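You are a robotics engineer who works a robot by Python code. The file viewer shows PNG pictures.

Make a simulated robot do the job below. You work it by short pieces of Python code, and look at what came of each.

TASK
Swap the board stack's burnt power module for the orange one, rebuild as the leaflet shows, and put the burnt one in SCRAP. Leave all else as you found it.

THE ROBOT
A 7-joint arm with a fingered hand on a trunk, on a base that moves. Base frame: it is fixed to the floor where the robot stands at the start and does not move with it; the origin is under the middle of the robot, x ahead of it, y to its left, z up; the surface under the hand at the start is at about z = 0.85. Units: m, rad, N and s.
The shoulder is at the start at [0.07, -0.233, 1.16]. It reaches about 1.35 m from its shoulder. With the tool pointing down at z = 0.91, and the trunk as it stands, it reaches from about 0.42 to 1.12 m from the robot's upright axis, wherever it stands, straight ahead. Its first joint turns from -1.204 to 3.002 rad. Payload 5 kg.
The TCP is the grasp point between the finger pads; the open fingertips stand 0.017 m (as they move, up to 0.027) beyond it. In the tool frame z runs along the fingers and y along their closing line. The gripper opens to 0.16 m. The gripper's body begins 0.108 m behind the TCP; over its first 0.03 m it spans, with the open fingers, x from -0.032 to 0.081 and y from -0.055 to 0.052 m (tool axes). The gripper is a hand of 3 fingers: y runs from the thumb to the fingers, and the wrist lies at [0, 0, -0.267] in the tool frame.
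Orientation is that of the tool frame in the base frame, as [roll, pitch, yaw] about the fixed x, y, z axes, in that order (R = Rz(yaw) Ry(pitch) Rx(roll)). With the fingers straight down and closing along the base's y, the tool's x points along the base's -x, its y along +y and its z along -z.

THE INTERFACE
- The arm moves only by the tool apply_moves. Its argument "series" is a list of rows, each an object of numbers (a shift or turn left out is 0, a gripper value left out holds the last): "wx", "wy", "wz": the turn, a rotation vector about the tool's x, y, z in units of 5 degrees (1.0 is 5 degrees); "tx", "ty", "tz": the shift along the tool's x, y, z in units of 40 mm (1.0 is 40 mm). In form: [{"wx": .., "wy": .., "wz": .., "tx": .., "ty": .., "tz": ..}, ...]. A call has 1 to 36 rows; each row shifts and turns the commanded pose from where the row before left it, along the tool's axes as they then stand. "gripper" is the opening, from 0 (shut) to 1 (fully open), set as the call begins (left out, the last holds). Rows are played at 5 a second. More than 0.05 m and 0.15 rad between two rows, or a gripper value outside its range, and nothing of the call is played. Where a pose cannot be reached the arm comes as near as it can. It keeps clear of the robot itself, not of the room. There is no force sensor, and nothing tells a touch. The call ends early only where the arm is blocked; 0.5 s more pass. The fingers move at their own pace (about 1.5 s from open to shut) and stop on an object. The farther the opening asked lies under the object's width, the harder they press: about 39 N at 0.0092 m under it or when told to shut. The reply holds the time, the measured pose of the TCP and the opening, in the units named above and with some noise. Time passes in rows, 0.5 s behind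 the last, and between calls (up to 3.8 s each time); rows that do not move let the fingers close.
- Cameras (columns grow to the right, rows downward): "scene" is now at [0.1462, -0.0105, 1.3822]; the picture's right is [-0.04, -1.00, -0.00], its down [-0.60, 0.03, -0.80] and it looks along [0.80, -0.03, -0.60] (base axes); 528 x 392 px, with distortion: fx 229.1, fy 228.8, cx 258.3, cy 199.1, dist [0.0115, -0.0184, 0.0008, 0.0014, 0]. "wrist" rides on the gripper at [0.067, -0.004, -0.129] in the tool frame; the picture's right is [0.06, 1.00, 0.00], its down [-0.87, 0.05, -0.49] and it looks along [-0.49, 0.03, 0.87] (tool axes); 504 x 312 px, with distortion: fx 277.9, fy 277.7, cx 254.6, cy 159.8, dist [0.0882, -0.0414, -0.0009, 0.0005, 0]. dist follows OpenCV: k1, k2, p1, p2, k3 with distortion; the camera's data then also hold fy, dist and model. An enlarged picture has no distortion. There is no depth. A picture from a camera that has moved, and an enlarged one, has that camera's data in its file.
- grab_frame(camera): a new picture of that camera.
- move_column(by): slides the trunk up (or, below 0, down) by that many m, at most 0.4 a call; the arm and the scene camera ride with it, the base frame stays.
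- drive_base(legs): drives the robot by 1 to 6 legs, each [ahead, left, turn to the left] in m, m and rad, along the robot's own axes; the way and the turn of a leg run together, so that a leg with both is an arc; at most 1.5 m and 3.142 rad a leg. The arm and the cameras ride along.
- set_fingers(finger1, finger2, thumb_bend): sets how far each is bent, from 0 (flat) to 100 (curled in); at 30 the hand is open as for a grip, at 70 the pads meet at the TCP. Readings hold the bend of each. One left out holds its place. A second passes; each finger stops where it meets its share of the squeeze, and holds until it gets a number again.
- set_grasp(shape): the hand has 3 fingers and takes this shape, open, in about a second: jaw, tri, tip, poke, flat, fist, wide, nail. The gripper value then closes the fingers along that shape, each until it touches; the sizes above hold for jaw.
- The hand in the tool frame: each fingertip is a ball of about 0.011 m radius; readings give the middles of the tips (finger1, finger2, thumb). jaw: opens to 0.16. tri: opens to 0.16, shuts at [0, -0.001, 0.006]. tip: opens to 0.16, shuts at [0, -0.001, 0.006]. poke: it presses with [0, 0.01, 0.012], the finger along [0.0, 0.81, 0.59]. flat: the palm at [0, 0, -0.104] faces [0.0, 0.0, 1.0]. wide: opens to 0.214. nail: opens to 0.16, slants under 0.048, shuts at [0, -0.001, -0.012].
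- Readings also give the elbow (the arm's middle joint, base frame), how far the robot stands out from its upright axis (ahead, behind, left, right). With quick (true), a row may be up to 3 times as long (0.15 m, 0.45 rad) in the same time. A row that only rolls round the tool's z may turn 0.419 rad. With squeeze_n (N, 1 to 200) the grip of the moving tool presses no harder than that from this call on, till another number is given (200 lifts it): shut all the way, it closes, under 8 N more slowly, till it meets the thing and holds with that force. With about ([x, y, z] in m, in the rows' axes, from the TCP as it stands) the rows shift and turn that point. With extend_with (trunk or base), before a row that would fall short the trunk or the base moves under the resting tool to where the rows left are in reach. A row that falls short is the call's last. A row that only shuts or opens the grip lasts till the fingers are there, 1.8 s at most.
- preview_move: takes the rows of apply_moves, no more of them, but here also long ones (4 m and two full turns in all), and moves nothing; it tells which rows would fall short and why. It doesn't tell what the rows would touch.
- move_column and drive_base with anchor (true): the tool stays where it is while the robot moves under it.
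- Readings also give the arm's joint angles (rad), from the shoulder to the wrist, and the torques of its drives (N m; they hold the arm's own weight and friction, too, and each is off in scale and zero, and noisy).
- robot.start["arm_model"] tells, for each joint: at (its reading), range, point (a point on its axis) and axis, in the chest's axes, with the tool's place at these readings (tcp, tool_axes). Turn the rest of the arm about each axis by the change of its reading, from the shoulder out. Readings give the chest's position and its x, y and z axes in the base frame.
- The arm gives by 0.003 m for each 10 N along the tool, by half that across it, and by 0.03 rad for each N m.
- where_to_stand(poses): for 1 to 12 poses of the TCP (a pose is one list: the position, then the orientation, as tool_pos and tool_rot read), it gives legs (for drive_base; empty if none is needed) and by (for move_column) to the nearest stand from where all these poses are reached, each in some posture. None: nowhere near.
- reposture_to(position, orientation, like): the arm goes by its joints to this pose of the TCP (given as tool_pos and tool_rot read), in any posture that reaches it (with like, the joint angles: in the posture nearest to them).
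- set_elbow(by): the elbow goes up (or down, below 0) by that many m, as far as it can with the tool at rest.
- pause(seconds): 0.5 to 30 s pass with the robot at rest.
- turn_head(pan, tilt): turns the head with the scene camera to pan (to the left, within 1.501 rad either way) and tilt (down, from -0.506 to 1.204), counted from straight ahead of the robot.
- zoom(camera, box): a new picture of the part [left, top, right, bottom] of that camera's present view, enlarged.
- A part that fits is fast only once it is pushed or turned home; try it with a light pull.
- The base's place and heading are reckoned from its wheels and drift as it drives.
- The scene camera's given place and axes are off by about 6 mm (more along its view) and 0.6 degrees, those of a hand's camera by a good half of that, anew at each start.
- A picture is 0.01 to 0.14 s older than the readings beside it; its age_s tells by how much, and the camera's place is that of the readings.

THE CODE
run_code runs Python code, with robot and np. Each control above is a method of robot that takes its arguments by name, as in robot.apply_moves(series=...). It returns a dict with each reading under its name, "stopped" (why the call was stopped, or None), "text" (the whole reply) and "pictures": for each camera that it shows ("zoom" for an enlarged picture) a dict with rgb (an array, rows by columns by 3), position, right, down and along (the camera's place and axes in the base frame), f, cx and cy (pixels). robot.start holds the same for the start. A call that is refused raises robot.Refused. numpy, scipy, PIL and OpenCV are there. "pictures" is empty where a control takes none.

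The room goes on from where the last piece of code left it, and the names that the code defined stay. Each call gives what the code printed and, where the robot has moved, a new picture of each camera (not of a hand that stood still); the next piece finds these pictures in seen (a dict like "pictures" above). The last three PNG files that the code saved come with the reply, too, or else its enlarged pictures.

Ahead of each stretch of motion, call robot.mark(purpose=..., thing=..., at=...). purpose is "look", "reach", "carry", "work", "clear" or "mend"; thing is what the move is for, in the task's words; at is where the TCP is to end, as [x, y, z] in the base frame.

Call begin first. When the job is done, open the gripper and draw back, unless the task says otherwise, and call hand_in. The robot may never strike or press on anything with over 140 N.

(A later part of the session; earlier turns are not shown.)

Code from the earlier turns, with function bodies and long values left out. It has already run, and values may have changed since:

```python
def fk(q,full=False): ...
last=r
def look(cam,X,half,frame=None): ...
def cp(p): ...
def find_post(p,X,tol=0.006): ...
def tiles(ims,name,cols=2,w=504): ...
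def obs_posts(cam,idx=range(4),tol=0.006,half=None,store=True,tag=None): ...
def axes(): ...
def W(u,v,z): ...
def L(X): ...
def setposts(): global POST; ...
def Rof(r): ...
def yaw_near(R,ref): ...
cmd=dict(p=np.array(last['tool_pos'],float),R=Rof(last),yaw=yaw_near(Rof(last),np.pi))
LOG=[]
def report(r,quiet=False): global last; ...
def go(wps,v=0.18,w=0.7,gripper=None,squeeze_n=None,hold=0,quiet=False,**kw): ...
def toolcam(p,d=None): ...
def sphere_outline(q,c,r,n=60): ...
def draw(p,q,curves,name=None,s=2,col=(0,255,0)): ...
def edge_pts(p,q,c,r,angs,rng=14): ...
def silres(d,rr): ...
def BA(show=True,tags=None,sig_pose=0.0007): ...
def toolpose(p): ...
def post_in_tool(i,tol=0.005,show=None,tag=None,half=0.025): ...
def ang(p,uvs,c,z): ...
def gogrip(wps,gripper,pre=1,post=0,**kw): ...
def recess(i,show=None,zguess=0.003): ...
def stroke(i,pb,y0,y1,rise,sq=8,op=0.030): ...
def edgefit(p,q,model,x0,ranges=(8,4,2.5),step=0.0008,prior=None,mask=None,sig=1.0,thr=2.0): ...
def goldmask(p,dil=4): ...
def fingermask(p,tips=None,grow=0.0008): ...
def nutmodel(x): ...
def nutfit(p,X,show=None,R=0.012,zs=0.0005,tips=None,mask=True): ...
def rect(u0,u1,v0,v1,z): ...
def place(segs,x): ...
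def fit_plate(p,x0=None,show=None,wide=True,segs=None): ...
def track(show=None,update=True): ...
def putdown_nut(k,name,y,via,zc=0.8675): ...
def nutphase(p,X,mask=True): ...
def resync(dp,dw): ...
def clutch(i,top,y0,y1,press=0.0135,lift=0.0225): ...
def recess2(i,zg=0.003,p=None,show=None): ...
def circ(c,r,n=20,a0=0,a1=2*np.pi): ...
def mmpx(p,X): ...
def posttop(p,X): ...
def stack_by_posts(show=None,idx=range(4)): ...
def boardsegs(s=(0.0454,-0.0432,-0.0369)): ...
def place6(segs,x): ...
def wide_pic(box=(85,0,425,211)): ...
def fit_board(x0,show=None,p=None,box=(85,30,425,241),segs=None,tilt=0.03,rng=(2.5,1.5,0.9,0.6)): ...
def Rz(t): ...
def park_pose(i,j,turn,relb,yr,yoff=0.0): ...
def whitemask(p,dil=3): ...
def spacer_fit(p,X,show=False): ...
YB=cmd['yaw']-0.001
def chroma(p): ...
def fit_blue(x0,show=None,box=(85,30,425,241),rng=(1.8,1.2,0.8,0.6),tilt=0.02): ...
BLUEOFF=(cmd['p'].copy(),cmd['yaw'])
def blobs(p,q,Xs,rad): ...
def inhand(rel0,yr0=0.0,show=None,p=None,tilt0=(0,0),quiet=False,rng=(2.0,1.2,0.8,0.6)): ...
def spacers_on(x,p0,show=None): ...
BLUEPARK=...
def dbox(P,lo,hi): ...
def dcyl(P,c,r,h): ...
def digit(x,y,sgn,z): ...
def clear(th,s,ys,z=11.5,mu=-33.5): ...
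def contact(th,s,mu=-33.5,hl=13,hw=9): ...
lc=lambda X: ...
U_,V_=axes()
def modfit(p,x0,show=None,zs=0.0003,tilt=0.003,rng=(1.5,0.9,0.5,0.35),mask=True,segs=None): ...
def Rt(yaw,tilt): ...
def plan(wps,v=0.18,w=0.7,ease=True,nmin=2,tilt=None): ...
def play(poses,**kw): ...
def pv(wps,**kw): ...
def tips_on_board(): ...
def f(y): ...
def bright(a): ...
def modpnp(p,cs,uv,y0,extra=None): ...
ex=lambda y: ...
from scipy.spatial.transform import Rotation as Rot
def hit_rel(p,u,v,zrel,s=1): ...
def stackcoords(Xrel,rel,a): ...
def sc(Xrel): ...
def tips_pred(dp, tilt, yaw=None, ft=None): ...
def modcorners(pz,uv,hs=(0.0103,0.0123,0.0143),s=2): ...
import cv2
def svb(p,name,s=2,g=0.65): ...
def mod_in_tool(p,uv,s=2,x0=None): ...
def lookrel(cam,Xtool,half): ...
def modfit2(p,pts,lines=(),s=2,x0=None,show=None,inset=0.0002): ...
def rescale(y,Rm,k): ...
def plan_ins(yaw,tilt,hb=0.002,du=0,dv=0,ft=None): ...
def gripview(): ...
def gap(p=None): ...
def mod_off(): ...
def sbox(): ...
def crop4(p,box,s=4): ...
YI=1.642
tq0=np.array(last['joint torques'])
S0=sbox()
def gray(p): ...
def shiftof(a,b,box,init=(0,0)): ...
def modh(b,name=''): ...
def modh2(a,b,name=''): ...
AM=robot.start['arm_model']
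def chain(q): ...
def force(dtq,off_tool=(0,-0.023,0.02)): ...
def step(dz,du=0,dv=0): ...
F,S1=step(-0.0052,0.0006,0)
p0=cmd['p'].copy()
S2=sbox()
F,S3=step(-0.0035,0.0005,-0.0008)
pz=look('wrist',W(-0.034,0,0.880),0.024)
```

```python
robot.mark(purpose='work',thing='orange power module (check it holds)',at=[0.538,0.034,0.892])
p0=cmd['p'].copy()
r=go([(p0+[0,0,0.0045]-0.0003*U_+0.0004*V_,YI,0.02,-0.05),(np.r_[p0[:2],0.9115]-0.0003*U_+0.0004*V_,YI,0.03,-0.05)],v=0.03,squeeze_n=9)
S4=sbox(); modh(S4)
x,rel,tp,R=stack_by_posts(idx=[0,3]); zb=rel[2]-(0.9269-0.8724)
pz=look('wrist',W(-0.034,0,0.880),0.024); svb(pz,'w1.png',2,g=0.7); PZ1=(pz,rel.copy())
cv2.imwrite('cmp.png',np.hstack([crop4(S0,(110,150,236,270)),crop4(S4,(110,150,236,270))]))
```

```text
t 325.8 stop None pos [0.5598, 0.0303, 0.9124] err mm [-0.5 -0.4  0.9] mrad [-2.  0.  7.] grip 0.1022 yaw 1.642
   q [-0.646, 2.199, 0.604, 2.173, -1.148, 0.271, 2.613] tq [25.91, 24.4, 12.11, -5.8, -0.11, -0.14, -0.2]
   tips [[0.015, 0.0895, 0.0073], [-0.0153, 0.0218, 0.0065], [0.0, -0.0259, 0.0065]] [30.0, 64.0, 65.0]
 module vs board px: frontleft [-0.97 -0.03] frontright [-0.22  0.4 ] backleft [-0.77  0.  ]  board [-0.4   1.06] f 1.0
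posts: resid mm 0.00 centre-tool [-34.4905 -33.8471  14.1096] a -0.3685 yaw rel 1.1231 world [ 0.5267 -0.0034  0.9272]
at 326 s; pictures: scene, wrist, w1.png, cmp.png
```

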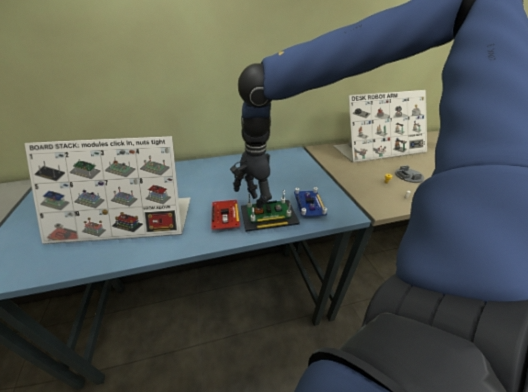

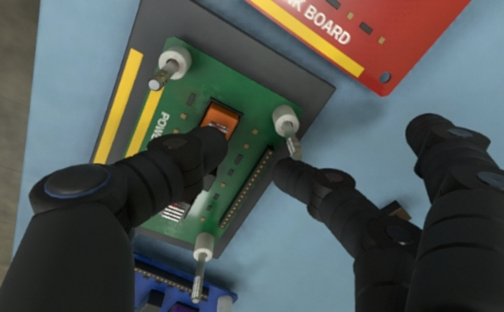

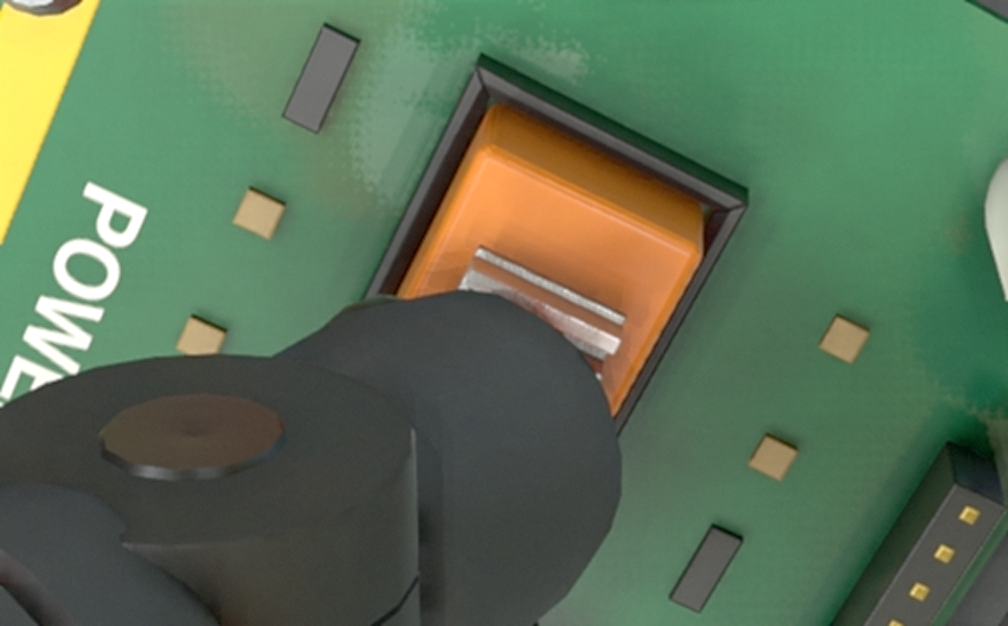

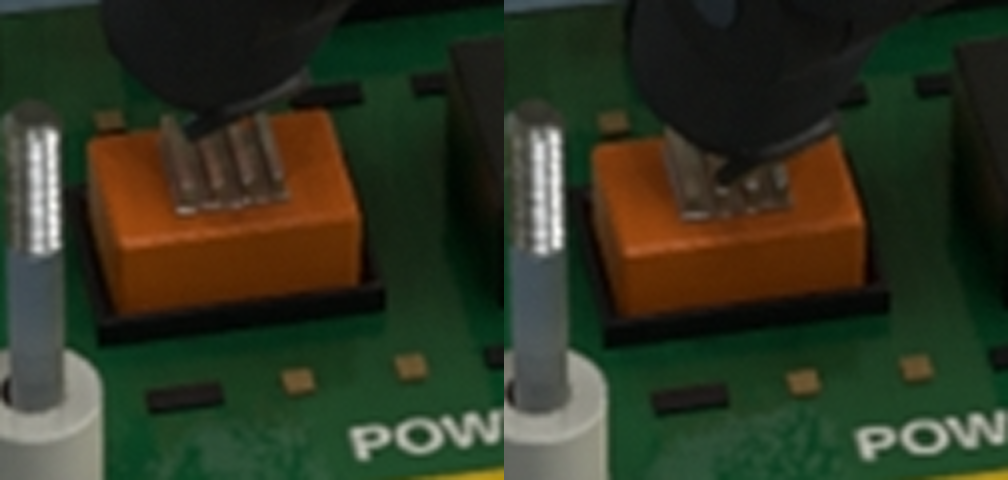

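```python
S=np.array([sc(hit_rel(pz,u,v,zb+0.0033,2)) for u,v in [(480,66),(747,203)]]);print(S.round(2))
M=np.array([sc(hit_rel(pz,u,v,zb+0.0103,2)) for u,v in [(489,146),(703,250)]]);print(M.round(2))
mc=np.array([M[:,0].mean()+12.65,M[:,1].mean()])/1000; print(mc)
TP=0.02; Rn=Rt(YI,TP)
Mrel=rel+mc[0]*U_+mc[1]*V_; Mrel[2]=zb+0.0103
pg=cmd['p']+Mrel-Rn@np.array([-0.0072,-0.0007,0.0100]); print(pg)
r=go([(np.r_[0.25*cmd['p'][:2]+0.75*pg[:2],0.9125],YI,0.05,-0.01),(np.r_[pg[:2],0.906],YI,0.04,TP),(pg,YI,0.03,TP)],v=0.04,squeeze_n=7)
tq0=np.array(last['joint torques'])
x,rel,tp,R=stack_by_posts(idx=[0,3]); zb=rel[2]-(0.9269-0.8724)
tips_on_board()
pz=robot.zoom(camera='wrist',box=[195,112,315,186])['pictures']['zoom']; pz['cam']='wrist'; svb(pz,'w1.png',2,g=0.7); PZ2=(pz,rel.copy())
```

```text
[[-49.48 -10.6    3.3 ]
 [-49.43  11.82   3.3 ]]
[[-46.69  -7.91  10.3 ]
 [-46.9    9.37  10.3 ]]
[-0.0341  0.0007]
[0.5392 0.0357 0.8914]
t 327.4 stop None pos [0.5386, 0.0353, 0.8917] err mm [-0.6 -0.4  0.3] mrad [ 1. -2.  4.] grip 0.1021 yaw 1.642
   q [-0.675, 2.213, 0.593, 2.187, -1.143, 0.297, 2.635] tq [26.65, 23.6, 11.43, -5.51, -0.25, -0.03, -0.24]
   tips [[0.015, 0.0895, 0.0073], [-0.0153, 0.0218, 0.0065], [0.0, -0.0259, 0.0065]] [30.0, 64.0, 65.0]
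posts: resid mm 0.00 centre-tool [-12.8389 -39.1814  34.0781] a -0.3678 yaw rel 1.1279 world [ 0.5256 -0.0035  0.9263]
finger, thumb (u,v,height) mm [array([-36.7,  24. ,  13.6]), array([-30. , -25.6,  14.4])]
at 327 s; pictures: scene, wrist, w1.png
```

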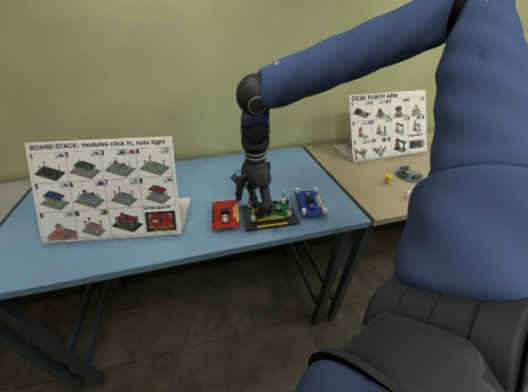

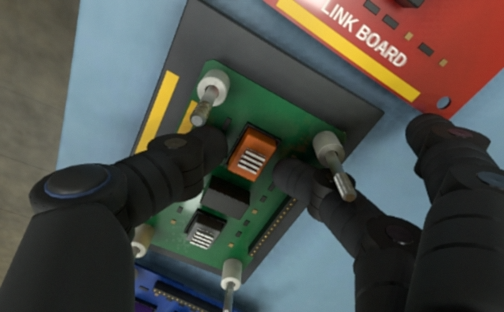

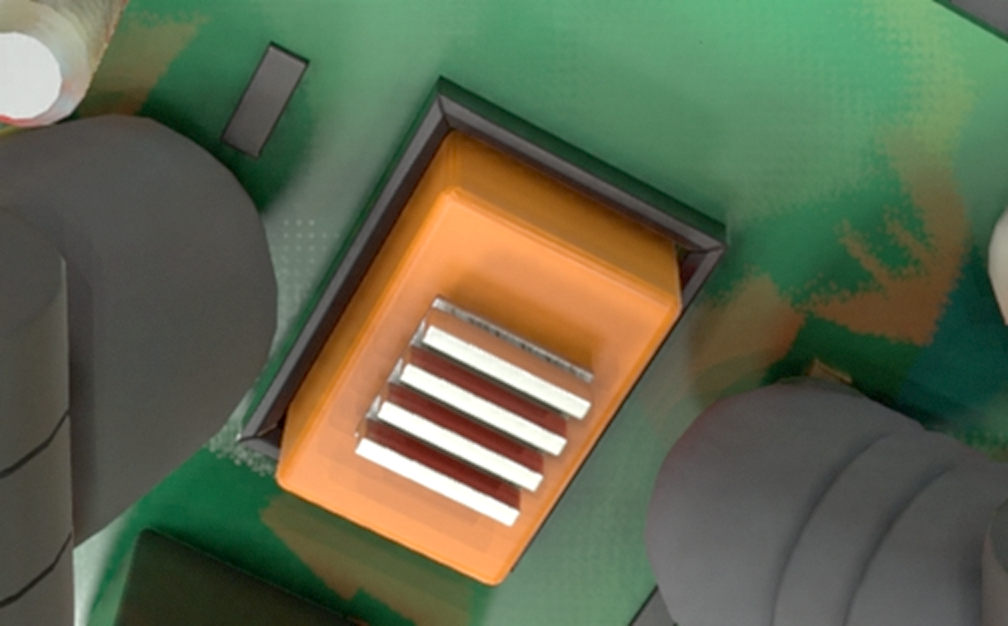

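```python
r=robot.set_fingers(finger2=67.1,thumb_bend=67.6); report(r)
r=robot.pause(seconds=0.6); report(r)
print('F',force(np.array(last['joint torques'])-tq0,(-0.007,0,0.01)).round(1))
S5=sbox()
pz=robot.zoom(camera='wrist',box=[195,112,315,186])['pictures']['zoom']; pz['cam']='wrist'; svb(pz,'w1.png',2,g=0.7)
a=PZ2[0]
s=shiftof(a,pz,(235,55,345,105)); m=shiftof(a,pz,(225,160,300,245)); m2=shiftof(a,pz,(300,135,341,165))
print('socket',s.round(2),'sink',m.round(2),'corner',m2.round(2),' ~7 px/mm')
```

```text
t 328.4 stop None pos [0.5384, 0.0351, 0.8916] err mm [-0.8 -0.6  0.2] mrad [ 1. -4.  4.] grip 0.0946 yaw 1.642
   q [-0.675, 2.211, 0.593, 2.187, -1.143, 0.295, 2.635] tq [26.31, 24.29, 11.92, -6.54, -0.06, -0.24, -0.22]
   tips [[0.015, 0.0895, 0.0073], [-0.0145, 0.0172, 0.0065], [0.0006, -0.0175, 0.005]] [30.0, 67.0, 67.0]
t 329.0 stop None pos [0.5387, 0.0351, 0.8917] err mm [-0.5 -0.6  0.3] mrad [ 1. -4.  4.] grip 0.0949 yaw 1.642
   q [-0.675, 2.211, 0.593, 2.187, -1.143, 0.295, 2.635] tq [26.59, 24.53, 11.86, -5.69, -0.19, -0.01, -0.26]
   tips [[0.015, 0.0895, 0.0073], [-0.0152, 0.0161, 0.0069], [-0.0006, -0.0183, 0.0034]] [30.0, 67.0, 66.0]
F [-0.2 -0.   0.6]
socket [ 2.79 -0.16] sink [ 1.94 -0.61] corner [ 2.23 -0.91]  ~7 px/mm
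at 329 s; pictures: scene, wrist, w1.png
```

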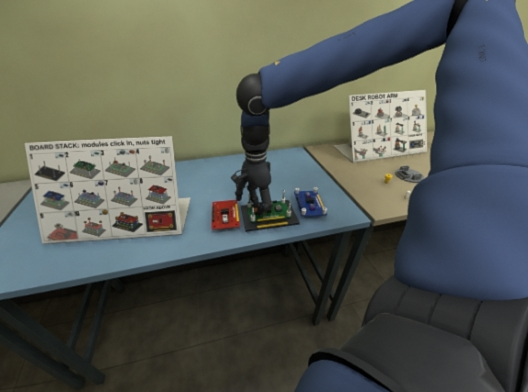

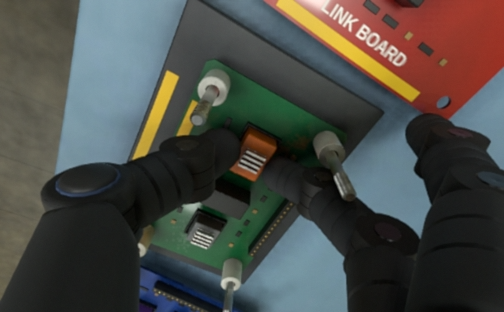

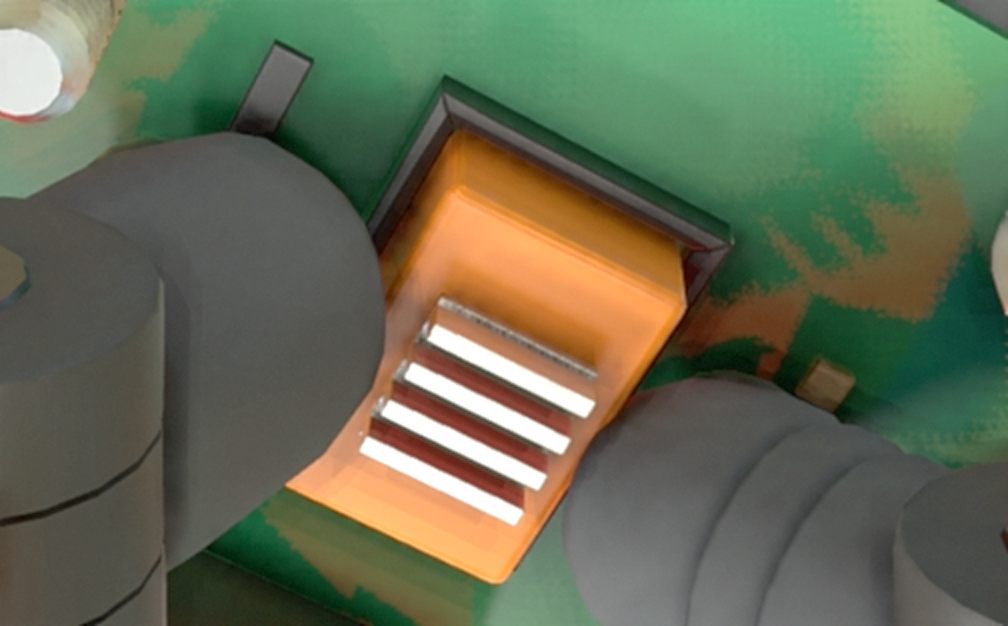

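```python
r=robot.set_fingers(finger2=67.3,thumb_bend=68.0); report(r)
r=robot.pause(seconds=0.5); report(r,True)
print('F',force(np.array(last['joint torques'])-tq0,(-0.007,0,0.01)).round(1))
S5=sbox()
p5=robot.zoom(camera='wrist',box=[195,112,315,186])['pictures']['zoom']; p5['cam']='wrist'; svb(p5,'w1.png',2,g=0.7)
r=go([(cmd['p']+[0,0,0.0022],YI,0.005,TP)],v=0.005)
print('F',force(np.array(last['joint torques'])-tq0,(-0.007,0,0.01)).round(1))
S6=sbox()
p6=robot.zoom(camera='wrist',box=[195,112,315,186])['pictures']['zoom']; p6['cam']='wrist'; svb(p6,'w2.png',2,g=0.7)
for b_ in (p5,p6):
    s=shiftof(a,b_,(235,55,345,105)); m=shiftof(a,b_,(225,160,300,245)); m2=shiftof(a,b_,(300,135,341,165))
    print('socket',s.round(2),'sink',m.round(2),'corner',m2.round(2),' ~7 px/mm')
print('board left in scene',shiftof(S5,S6,(92,240,135,300)).round(2),'plate',shiftof(S5,S6,(150,325,260,345)).round(2))
cv2.imwrite('cmp.png',np.hstack([crop4(S5,(70,150,238,350),3),crop4(S6,(70,150,238,350),3)]))
```

```text
t 330.0 stop None pos [0.5373, 0.0352, 0.8914] err mm [-1.9 -0.5  0. ] mrad [ 1. -2.  4.] grip 0.0924 yaw 1.642
   q [-0.675, 2.211, 0.592, 2.187, -1.143, 0.297, 2.634] tq [26.57, 24.02, 12.09, -7.54, 0.14, -1.02, -0.21]
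   tips [[0.015, 0.0895, 0.0073], [-0.0151, 0.0168, 0.0057], [0.0006, -0.0162, 0.0056]] [30.0, 67.0, 68.0]
F [-0.7  3.3 -0.6]
t 331.8 stop None pos [0.5373, 0.0352, 0.8944] err mm [-1.9 -0.5  0.8] mrad [ 1. -4.  4.] grip 0.0925 yaw 1.642
   q [-0.672, 2.211, 0.593, 2.187, -1.145, 0.298, 2.634] tq [26.05, 24.39, 11.28, -5.99, -0.43, -0.15, -0.26]
   tips [[0.015, 0.0895, 0.0073], [-0.0145, 0.0168, 0.0069], [0.0, -0.0165, 0.0053]] [30.0, 67.0, 68.0]
F [ 0.5  0.5 -0.4]
socket [10.57 -0.62] sink [ 9.67 -1.11] corner [ 9.94 -1.51]  ~7 px/mm
socket [ 5.73 -6.65] sink [ 5.59 -8.64] corner [ 5.12 -8.06]  ~7 px/mm
board left in scene [0.37 0.13] plate [0.35 0.16]
at 332 s; pictures: scene, wrist, w1.png, w2.png, cmp.png
```

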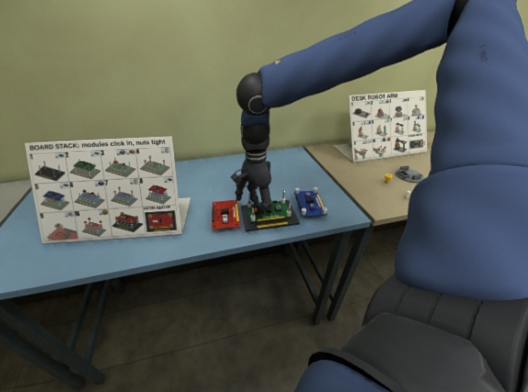

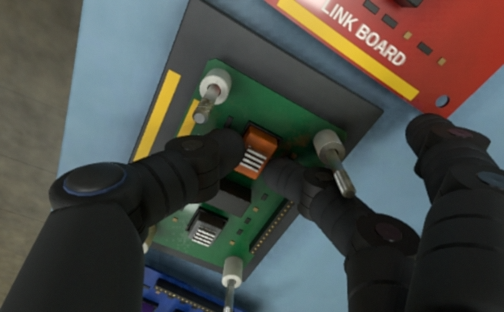

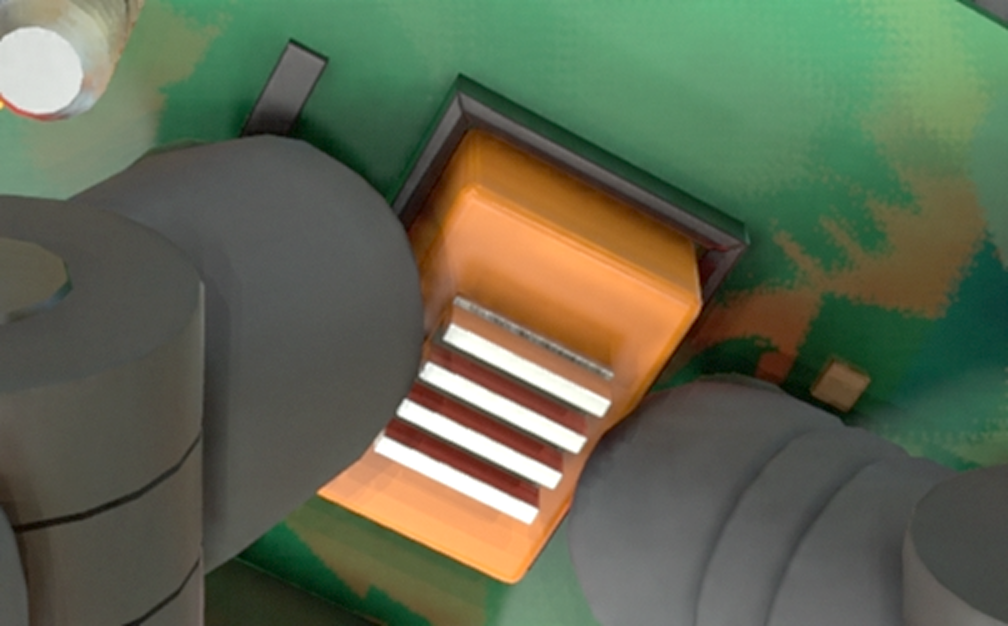

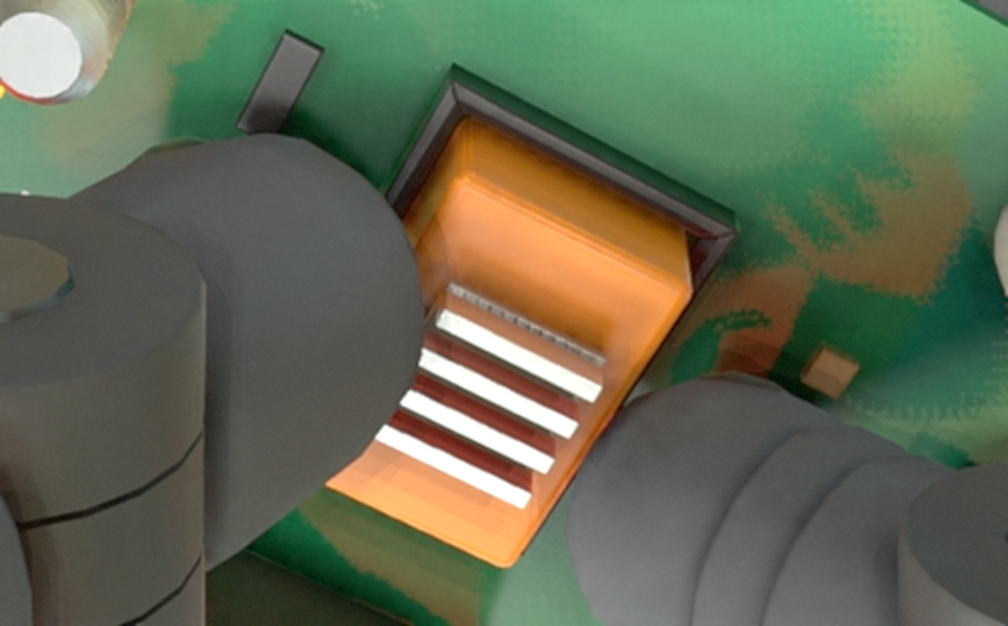

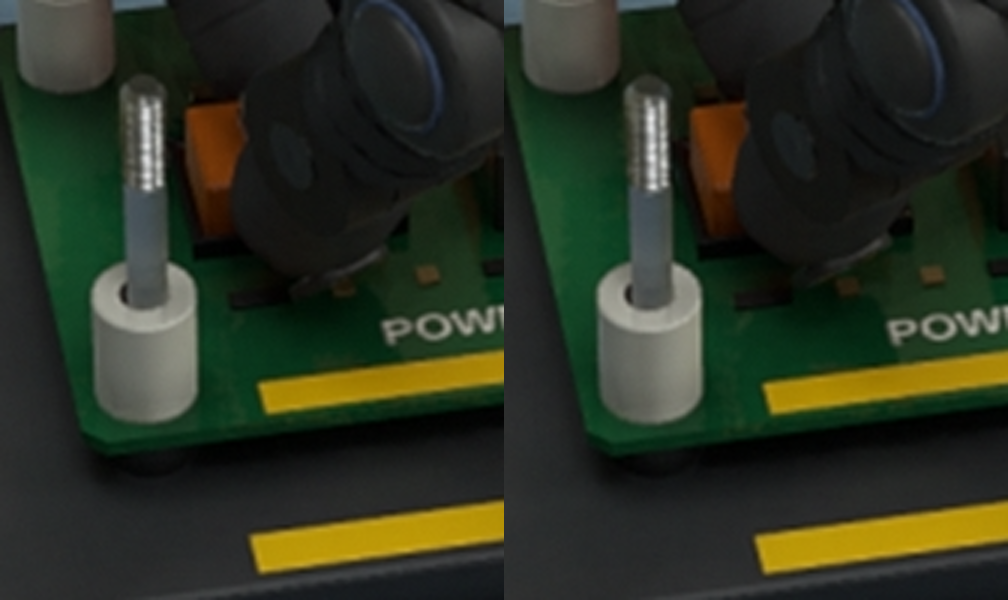

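```python
print(BLUEPARK, BLUEOFF, YB)
pb=np.array(BLUEPARK[0]); yb=BLUEPARK[1]
p0=cmd['p'].copy()
wps=[(p0+[0,0,0.03],YI,0.10,0.0),(np.r_[p0[:2],0.966],YI+0.05,0.12,0),(np.r_[0.5*p0[:2]+0.5*pb[:2],0.972],2.9,0.15,0),(np.r_[pb[:2],0.955],yb-0.15,0.15,0),(np.r_[pb[:2],0.915],yb,0.1,0)]
pv(wps)
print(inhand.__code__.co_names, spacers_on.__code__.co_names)
```

```text
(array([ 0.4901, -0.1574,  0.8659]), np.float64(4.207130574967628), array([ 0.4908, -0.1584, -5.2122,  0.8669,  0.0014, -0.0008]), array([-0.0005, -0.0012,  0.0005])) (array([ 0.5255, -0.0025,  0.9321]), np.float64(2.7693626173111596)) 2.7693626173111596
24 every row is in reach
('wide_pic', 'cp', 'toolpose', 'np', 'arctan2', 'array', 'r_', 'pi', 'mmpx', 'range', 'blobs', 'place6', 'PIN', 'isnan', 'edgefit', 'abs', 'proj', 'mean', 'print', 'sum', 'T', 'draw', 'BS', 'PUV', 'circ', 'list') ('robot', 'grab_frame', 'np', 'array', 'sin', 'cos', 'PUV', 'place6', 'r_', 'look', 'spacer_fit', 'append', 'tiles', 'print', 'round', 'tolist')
at 332 s; pictures: scene, wrist
```

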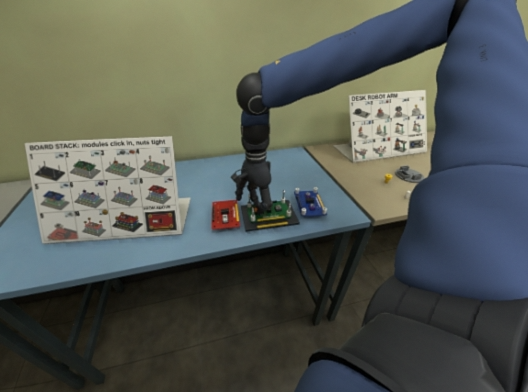

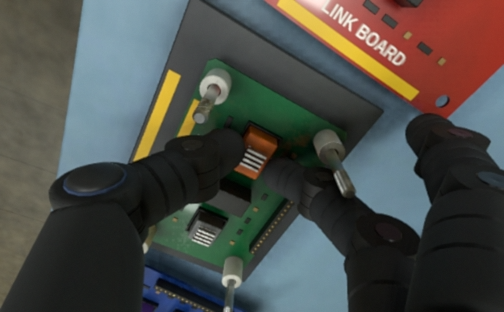

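```python
robot.mark(purpose='clear',thing='orange power module',at=[float(p0[0]),float(p0[1]),0.96])
r=go([(p0+[0,0,0.012],YI,0.04,TP),(np.r_[p0[:2],0.960],YI,0.12,0)],v=0.12)
S7=sbox(); modh(S7)
x,rel,tp,R=stack_by_posts(idx=[0,2,3]); zb=rel[2]-(0.9269-0.8724)
pz=look('wrist',W(-0.034,0,0.880),0.022); svb(pz,'w1.png',2,g=0.8)
svb(S7,'s1.png',2,g=0.8)
```

```text
t 333.2 stop None pos [0.5384, 0.0359, 0.9614] err mm [-0.8  0.2  1.4] mrad [-2.  0.  5.] grip 0.0927 yaw 1.642
   q [-0.567, 2.211, 0.625, 2.182, -1.216, 0.394, 2.621] tq [24.2, 26.49, 11.49, -7.46, -0.23, -0.02, -0.22]
   tips [[0.015, 0.0895, 0.0073], [-0.0152, 0.0171, 0.0066], [0.0, -0.0165, 0.0053]] [30.0, 67.0, 68.0]
 module vs board px: frontleft [-0.64 -0.17] frontright [-10.23   1.79] backleft [-0.23 -0.02]  board [-0.53 -0.74] f 1.0
posts: resid mm 0.03 centre-tool [-12.8195 -39.288  -35.4521] a -0.3674 yaw rel 1.1282 world [ 0.5249 -0.0028  0.9268]
at 333 s; pictures: scene, wrist, w1.png, s1.png
```

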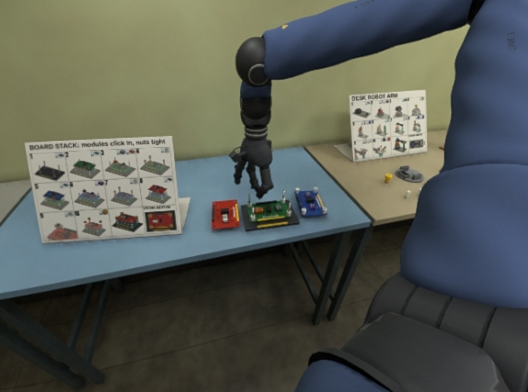

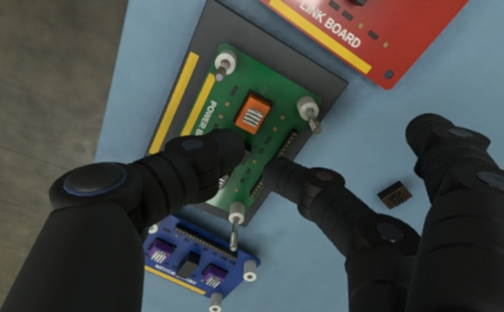

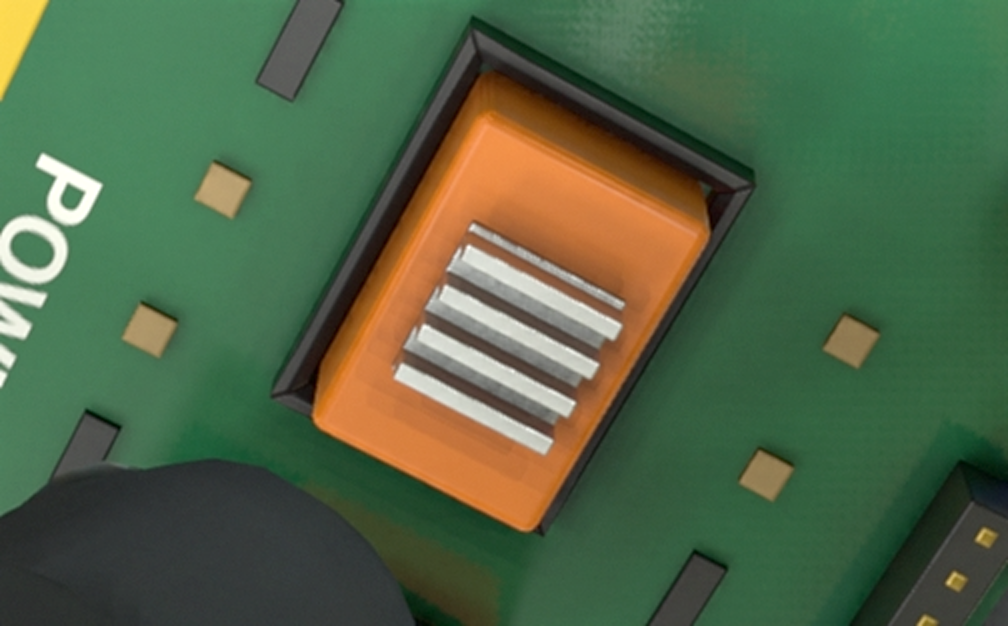

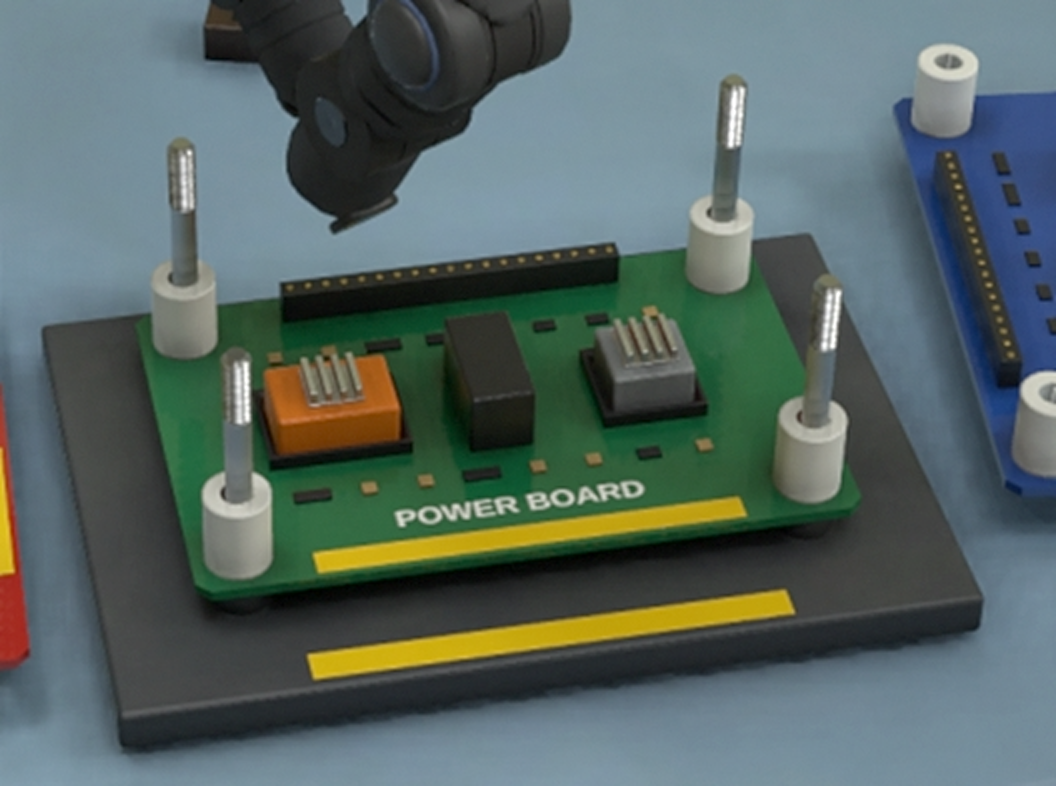

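```python
p0=cmd['p'].copy()
wps=[(np.r_[0.9*p0[:2]+0.1*pb[:2],0.972],YI+0.25,0.12,0),(np.r_[0.5*p0[:2]+0.5*pb[:2],0.975],2.9,0.15,0),(np.r_[pb[:2],0.955],yb-0.15,0.15,0),(np.r_[pb[:2],0.912],yb,0.1,0)]
robot.mark(purpose='reach',thing='blue motor board with its spacers',at=[float(pb[0]),float(pb[1]),0.868])
r=go(wps,v=0.15,w=0.7,gripper=1.0,squeeze_n=30)
print(last['shape'])
res=inhand(np.array([-0.0005,-0.0012,last['tool_pos'][2]-0.8672]),0.0,show='b.png')
print(res[:4])
```

```text
t 337.9 stop None pos [0.4897, -0.1578, 0.9142] err mm [-0.4 -0.4  2.2] mrad [-1. -4.  2.] grip 0.1597 yaw 4.207
   q [-0.164, 2.082, 0.012, 2.126, -1.15, 0.328, -0.321] tq [16.01, 40.46, 12.18, -6.6, -0.03, -0.14, -0.21]
   tips [[0.0148, 0.0897, 0.0058], [-0.015, 0.0913, 0.0063], [-0.0002, -0.0923, 0.0052]] [30.0, 30.0, 29.0]
tip
board: fit 0.22 n 238 pins 19 0.05 centre-tool [  2.3087   0.088  -46.3174] in tool [-1.1548 -1.9659 46.3189] yaw rel 0.0043 tilt u,v mrad [0.4571 1.9417]
(array([ 0.4903, -0.1575, -5.2114,  0.8669,  0.0005,  0.0019]), array([ 0.0023,  0.0001, -0.0463]), np.float64(0.004325317403978346), array([-0.0012, -0.002 ,  0.0463]))
at 338 s; pictures: scene, wrist, b.png
```

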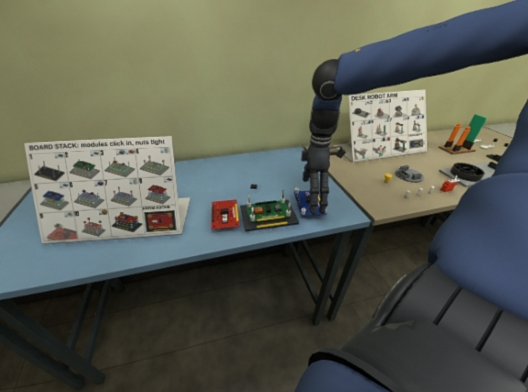

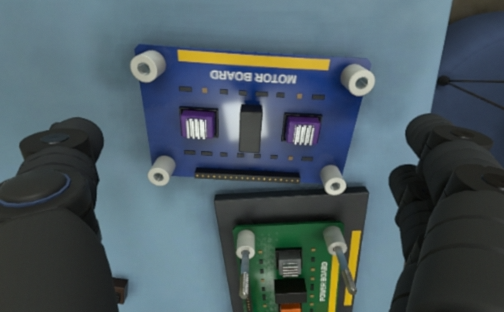

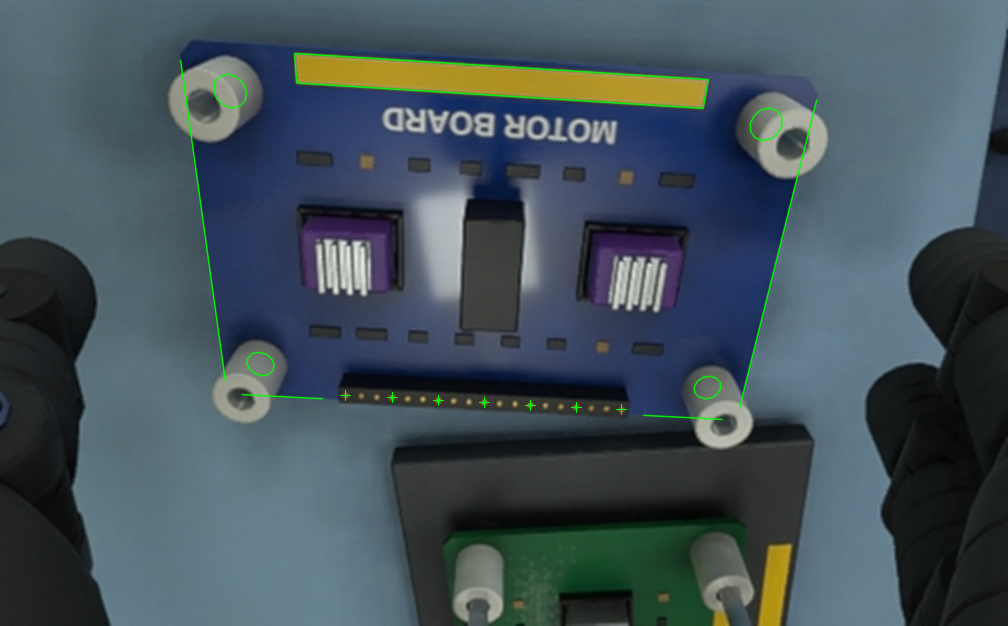

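```python
so=spacers_on(res[0],res[4])
rt=res[3]
d=cmd['R']@(rt-np.array([0,-0.0012,0.0012]))
pt=cmd['p']+d; print(pt)
r=gogrip([(pt+[0,0,0.015],yb+0.003,0.08),(pt,yb+0.003,0.04)],gripper=0,squeeze_n=7.5) if False else go([(pt+[0,0,0.012],yb+0.003,0.08),(pt,yb+0.003,0.04)],v=0.08)
res=inhand(np.array([0,-0.0012,0.0012]),0.0,show='b.png')
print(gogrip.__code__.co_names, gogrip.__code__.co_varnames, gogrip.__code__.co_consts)
```

```text
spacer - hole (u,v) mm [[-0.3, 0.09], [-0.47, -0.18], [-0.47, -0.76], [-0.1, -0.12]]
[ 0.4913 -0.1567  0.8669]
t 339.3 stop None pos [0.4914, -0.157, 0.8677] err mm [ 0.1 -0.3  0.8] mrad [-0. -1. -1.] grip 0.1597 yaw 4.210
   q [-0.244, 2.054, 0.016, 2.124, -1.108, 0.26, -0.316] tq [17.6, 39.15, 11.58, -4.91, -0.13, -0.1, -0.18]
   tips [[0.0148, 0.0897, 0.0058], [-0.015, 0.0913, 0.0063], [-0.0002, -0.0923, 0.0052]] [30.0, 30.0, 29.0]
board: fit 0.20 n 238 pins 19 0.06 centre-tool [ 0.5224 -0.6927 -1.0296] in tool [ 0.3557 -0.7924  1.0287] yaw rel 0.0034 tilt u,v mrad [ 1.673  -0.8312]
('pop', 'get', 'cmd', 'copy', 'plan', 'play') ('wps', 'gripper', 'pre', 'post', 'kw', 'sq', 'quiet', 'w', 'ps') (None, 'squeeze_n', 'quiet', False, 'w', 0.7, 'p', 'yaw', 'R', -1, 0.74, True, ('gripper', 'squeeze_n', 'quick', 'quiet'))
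at 339 s; pictures: scene, wrist, b.png
```

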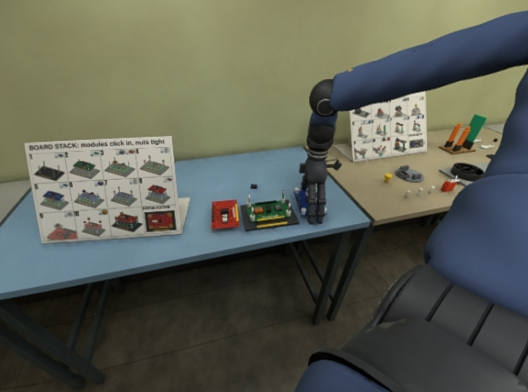

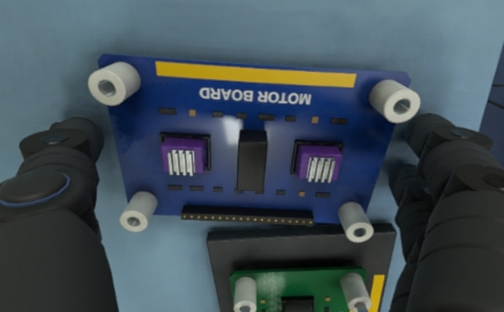

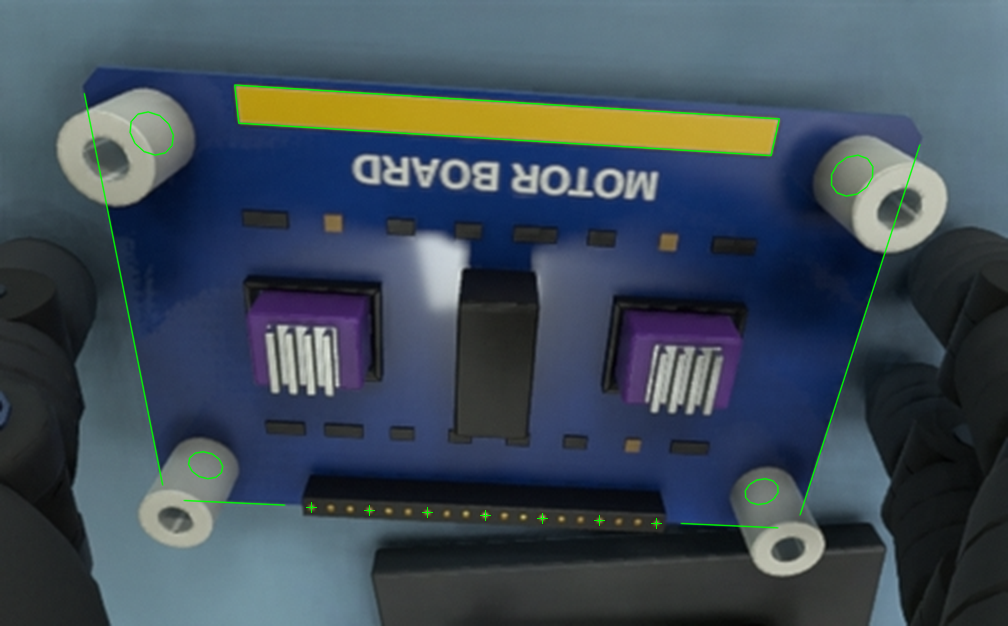

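```python
def close(sq,g=0.0,n=1):
    r=robot.apply_moves(series=[{'tx':0}]*n,gripper=g,squeeze_n=sq); report(r); return r
r=close(7.5)
res=inhand(np.array([0,-0.0012,0.0012]),0.0,show='b.png')
so=spacers_on(res[0],res[4])
```

```text
t 340.8 stop None pos [0.4916, -0.1571, 0.8678] err mm [ 0.3 -0.4  0.9] mrad [ 1. -3. -1.] grip 0.136 yaw 4.210
   q [-0.243, 2.053, 0.016, 2.124, -1.108, 0.258, -0.316] tq [17.51, 39.49, 11.71, -5.04, -0.2, 0.05, -0.16]
   tips [[0.0148, 0.077, 0.0061], [-0.0152, 0.0779, 0.0064], [0.0002, -0.0806, 0.0054]] [37.0, 36.0, 36.0]
board: fit 0.20 n 238 pins 19 0.05 centre-tool [ 0.777  -0.9147 -0.7834] in tool [ 0.4273 -1.1209  0.7843] yaw rel 0.0055 tilt u,v mrad [-1.8666  4.4308]
spacer - hole (u,v) mm [[-0.35, 0.31], [-0.32, -0.25], [-0.44, -0.86], [-0.11, -0.0]]
at 341 s; pictures: scene, wrist, b.png
```

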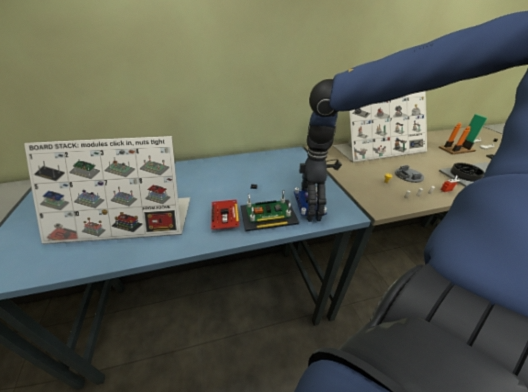

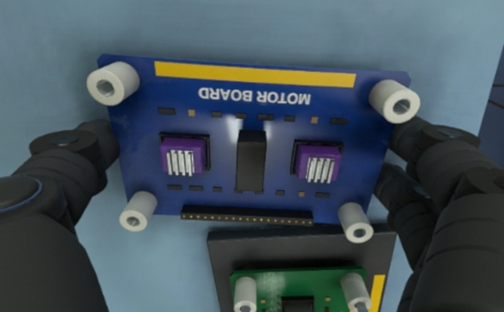

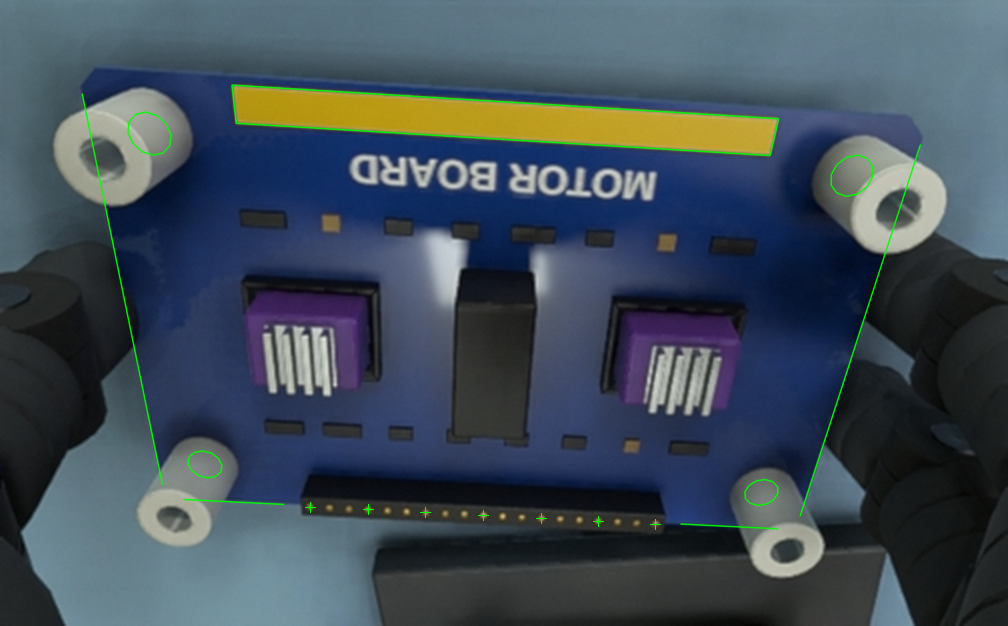

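```python
p0=cmd['p'].copy(); y0=cmd['yaw']
cs=np.array([0.5255,-0.0028])
robot.mark(purpose='carry',thing='blue motor board with its spacers',at=[0.5255,-0.0028,0.893])
wps=[(p0+[0,0,0.008],y0,0.025),(p0+[0,0,0.05],y0,0.07),(np.r_[0.93*p0[:2]+0.07*cs,0.958],y0-0.1,0.08),(np.r_[0.5*p0[:2]+0.5*cs,0.962],0.5*(y0+YB),0.08),(np.r_[cs,0.958],YB+0.04,0.08),(np.r_[cs,0.950],YB,0.04)]
r=go(wps,v=0.08,w=0.62)
res=inhand(np.array([0.0004,-0.0011,0.0008]),0.0,show='b.png')
so=spacers_on(res[0],res[4])
x,rel,tp,R=stack_by_posts(show='posts.png')
```

```text
t 345.3 stop None pos [0.5248, -0.0043, 0.9513] err mm [-0.7 -1.5  1.3] mrad [ 3. -2.  1.] grip 0.133 yaw 2.769
   q [-0.428, 2.234, 0.398, 2.199, -1.105, 0.396, 1.443] tq [23.17, 29.05, 11.29, -7.24, 0.01, -0.1, -0.2]
   tips [[0.0159, 0.0763, 0.0064], [-0.0147, 0.0775, 0.0063], [0.0002, -0.0806, 0.0054]] [37.0, 37.0, 36.0]
board: fit 0.19 n 238 pins 19 0.05 centre-tool [-0.939  -1.3869 -0.5631] in tool [ 0.3709 -1.636   0.5552] yaw rel 0.0057 tilt u,v mrad [-21.4128  15.8055]
spacer - hole (u,v) mm [[-0.43, -0.16], [-0.24, -0.46], [-0.19, -0.51], [0.04, -0.2]]
posts: resid mm 2.61 centre-tool [  1.4681   1.2064 -23.7167] a -0.3713 yaw rel 0.0009 world [ 0.5262 -0.0019  0.9272]
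at 345 s; pictures: scene, wrist, b.png, posts.png
```

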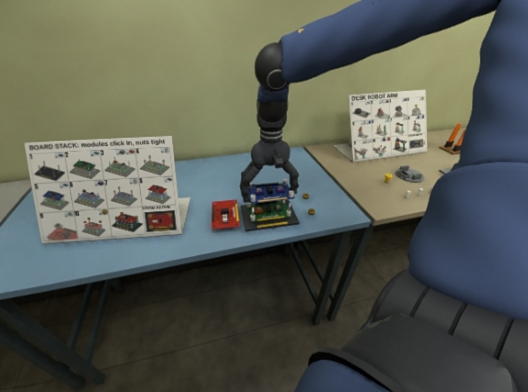

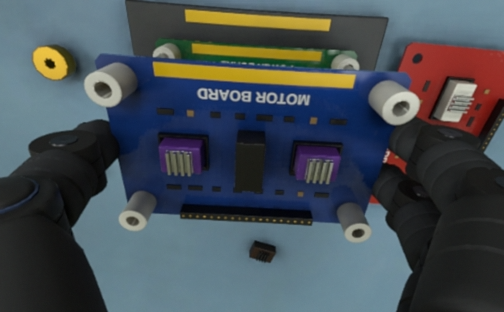

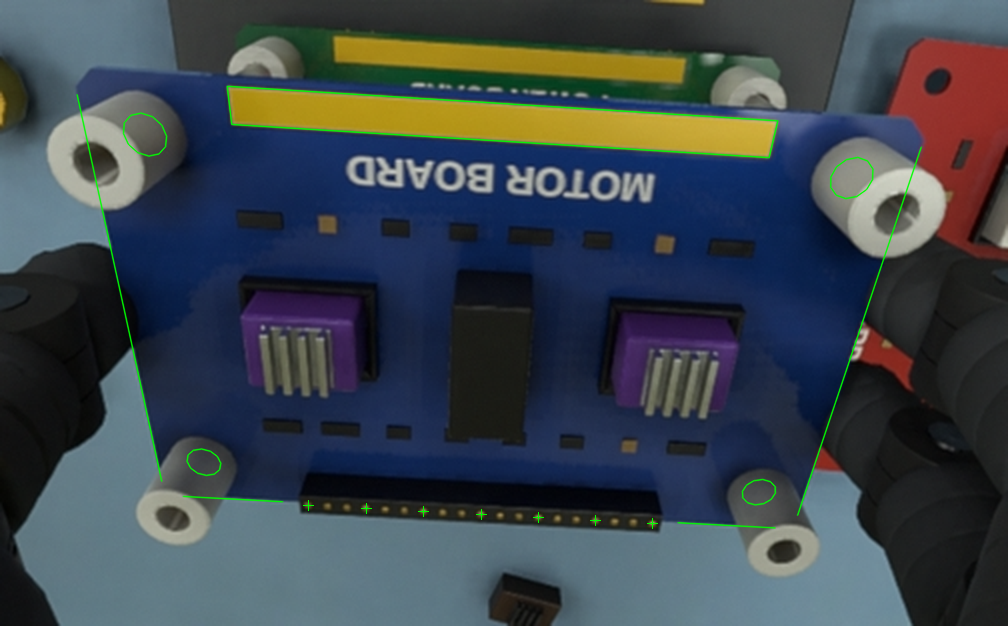

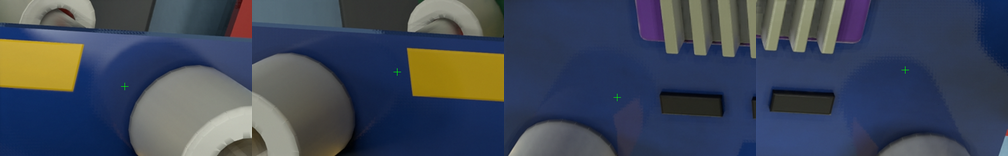

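```python
print(type(LOG),len(LOG), type(LOG[-1]), (LOG[-1].keys() if isinstance(LOG[-1],dict) else LOG[-1]))
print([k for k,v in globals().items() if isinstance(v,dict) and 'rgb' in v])
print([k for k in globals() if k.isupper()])
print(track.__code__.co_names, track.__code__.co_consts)
pf=robot.zoom(camera='wrist',box=[110,0,400,180])['pictures']['zoom']; pf['cam']='wrist'; svb(pf,'w1.png',2,g=0.8)
ps=look('scene',W(0,0,0.915),0.06); svb(ps,'s1.png',2,g=0.8)
```

```text
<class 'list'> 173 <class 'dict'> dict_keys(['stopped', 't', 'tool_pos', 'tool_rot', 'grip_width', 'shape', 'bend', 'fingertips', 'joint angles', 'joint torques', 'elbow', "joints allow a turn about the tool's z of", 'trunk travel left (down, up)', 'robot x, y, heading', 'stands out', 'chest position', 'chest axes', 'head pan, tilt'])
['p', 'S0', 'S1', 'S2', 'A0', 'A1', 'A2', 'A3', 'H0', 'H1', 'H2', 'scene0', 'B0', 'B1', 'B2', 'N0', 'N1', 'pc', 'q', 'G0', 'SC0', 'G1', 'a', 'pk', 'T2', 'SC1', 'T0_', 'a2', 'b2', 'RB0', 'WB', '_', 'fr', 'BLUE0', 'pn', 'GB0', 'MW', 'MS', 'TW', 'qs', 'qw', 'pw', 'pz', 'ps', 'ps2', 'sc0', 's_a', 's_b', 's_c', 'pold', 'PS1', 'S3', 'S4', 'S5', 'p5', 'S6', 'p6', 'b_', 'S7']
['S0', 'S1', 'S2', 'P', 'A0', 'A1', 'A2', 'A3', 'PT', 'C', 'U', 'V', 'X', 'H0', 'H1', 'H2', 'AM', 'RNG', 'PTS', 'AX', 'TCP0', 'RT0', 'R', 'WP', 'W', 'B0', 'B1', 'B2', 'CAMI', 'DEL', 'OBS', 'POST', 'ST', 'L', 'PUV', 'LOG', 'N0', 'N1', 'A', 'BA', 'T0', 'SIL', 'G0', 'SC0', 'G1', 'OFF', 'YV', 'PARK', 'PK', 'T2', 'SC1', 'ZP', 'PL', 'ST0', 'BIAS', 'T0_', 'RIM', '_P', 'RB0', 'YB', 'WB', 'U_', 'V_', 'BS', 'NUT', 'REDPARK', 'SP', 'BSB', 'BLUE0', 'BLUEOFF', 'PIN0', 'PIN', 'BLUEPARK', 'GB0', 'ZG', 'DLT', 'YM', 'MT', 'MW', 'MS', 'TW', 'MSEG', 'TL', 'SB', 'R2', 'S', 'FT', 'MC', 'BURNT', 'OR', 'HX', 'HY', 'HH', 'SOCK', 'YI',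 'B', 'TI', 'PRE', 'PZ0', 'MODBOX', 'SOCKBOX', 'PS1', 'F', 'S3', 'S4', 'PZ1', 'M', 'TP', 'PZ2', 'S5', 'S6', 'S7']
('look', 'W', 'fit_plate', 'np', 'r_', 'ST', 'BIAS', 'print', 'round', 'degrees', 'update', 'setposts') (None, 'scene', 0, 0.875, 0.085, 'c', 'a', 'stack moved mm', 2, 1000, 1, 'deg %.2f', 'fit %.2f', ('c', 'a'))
at 345 s; pictures: w1.png, s1.png
```

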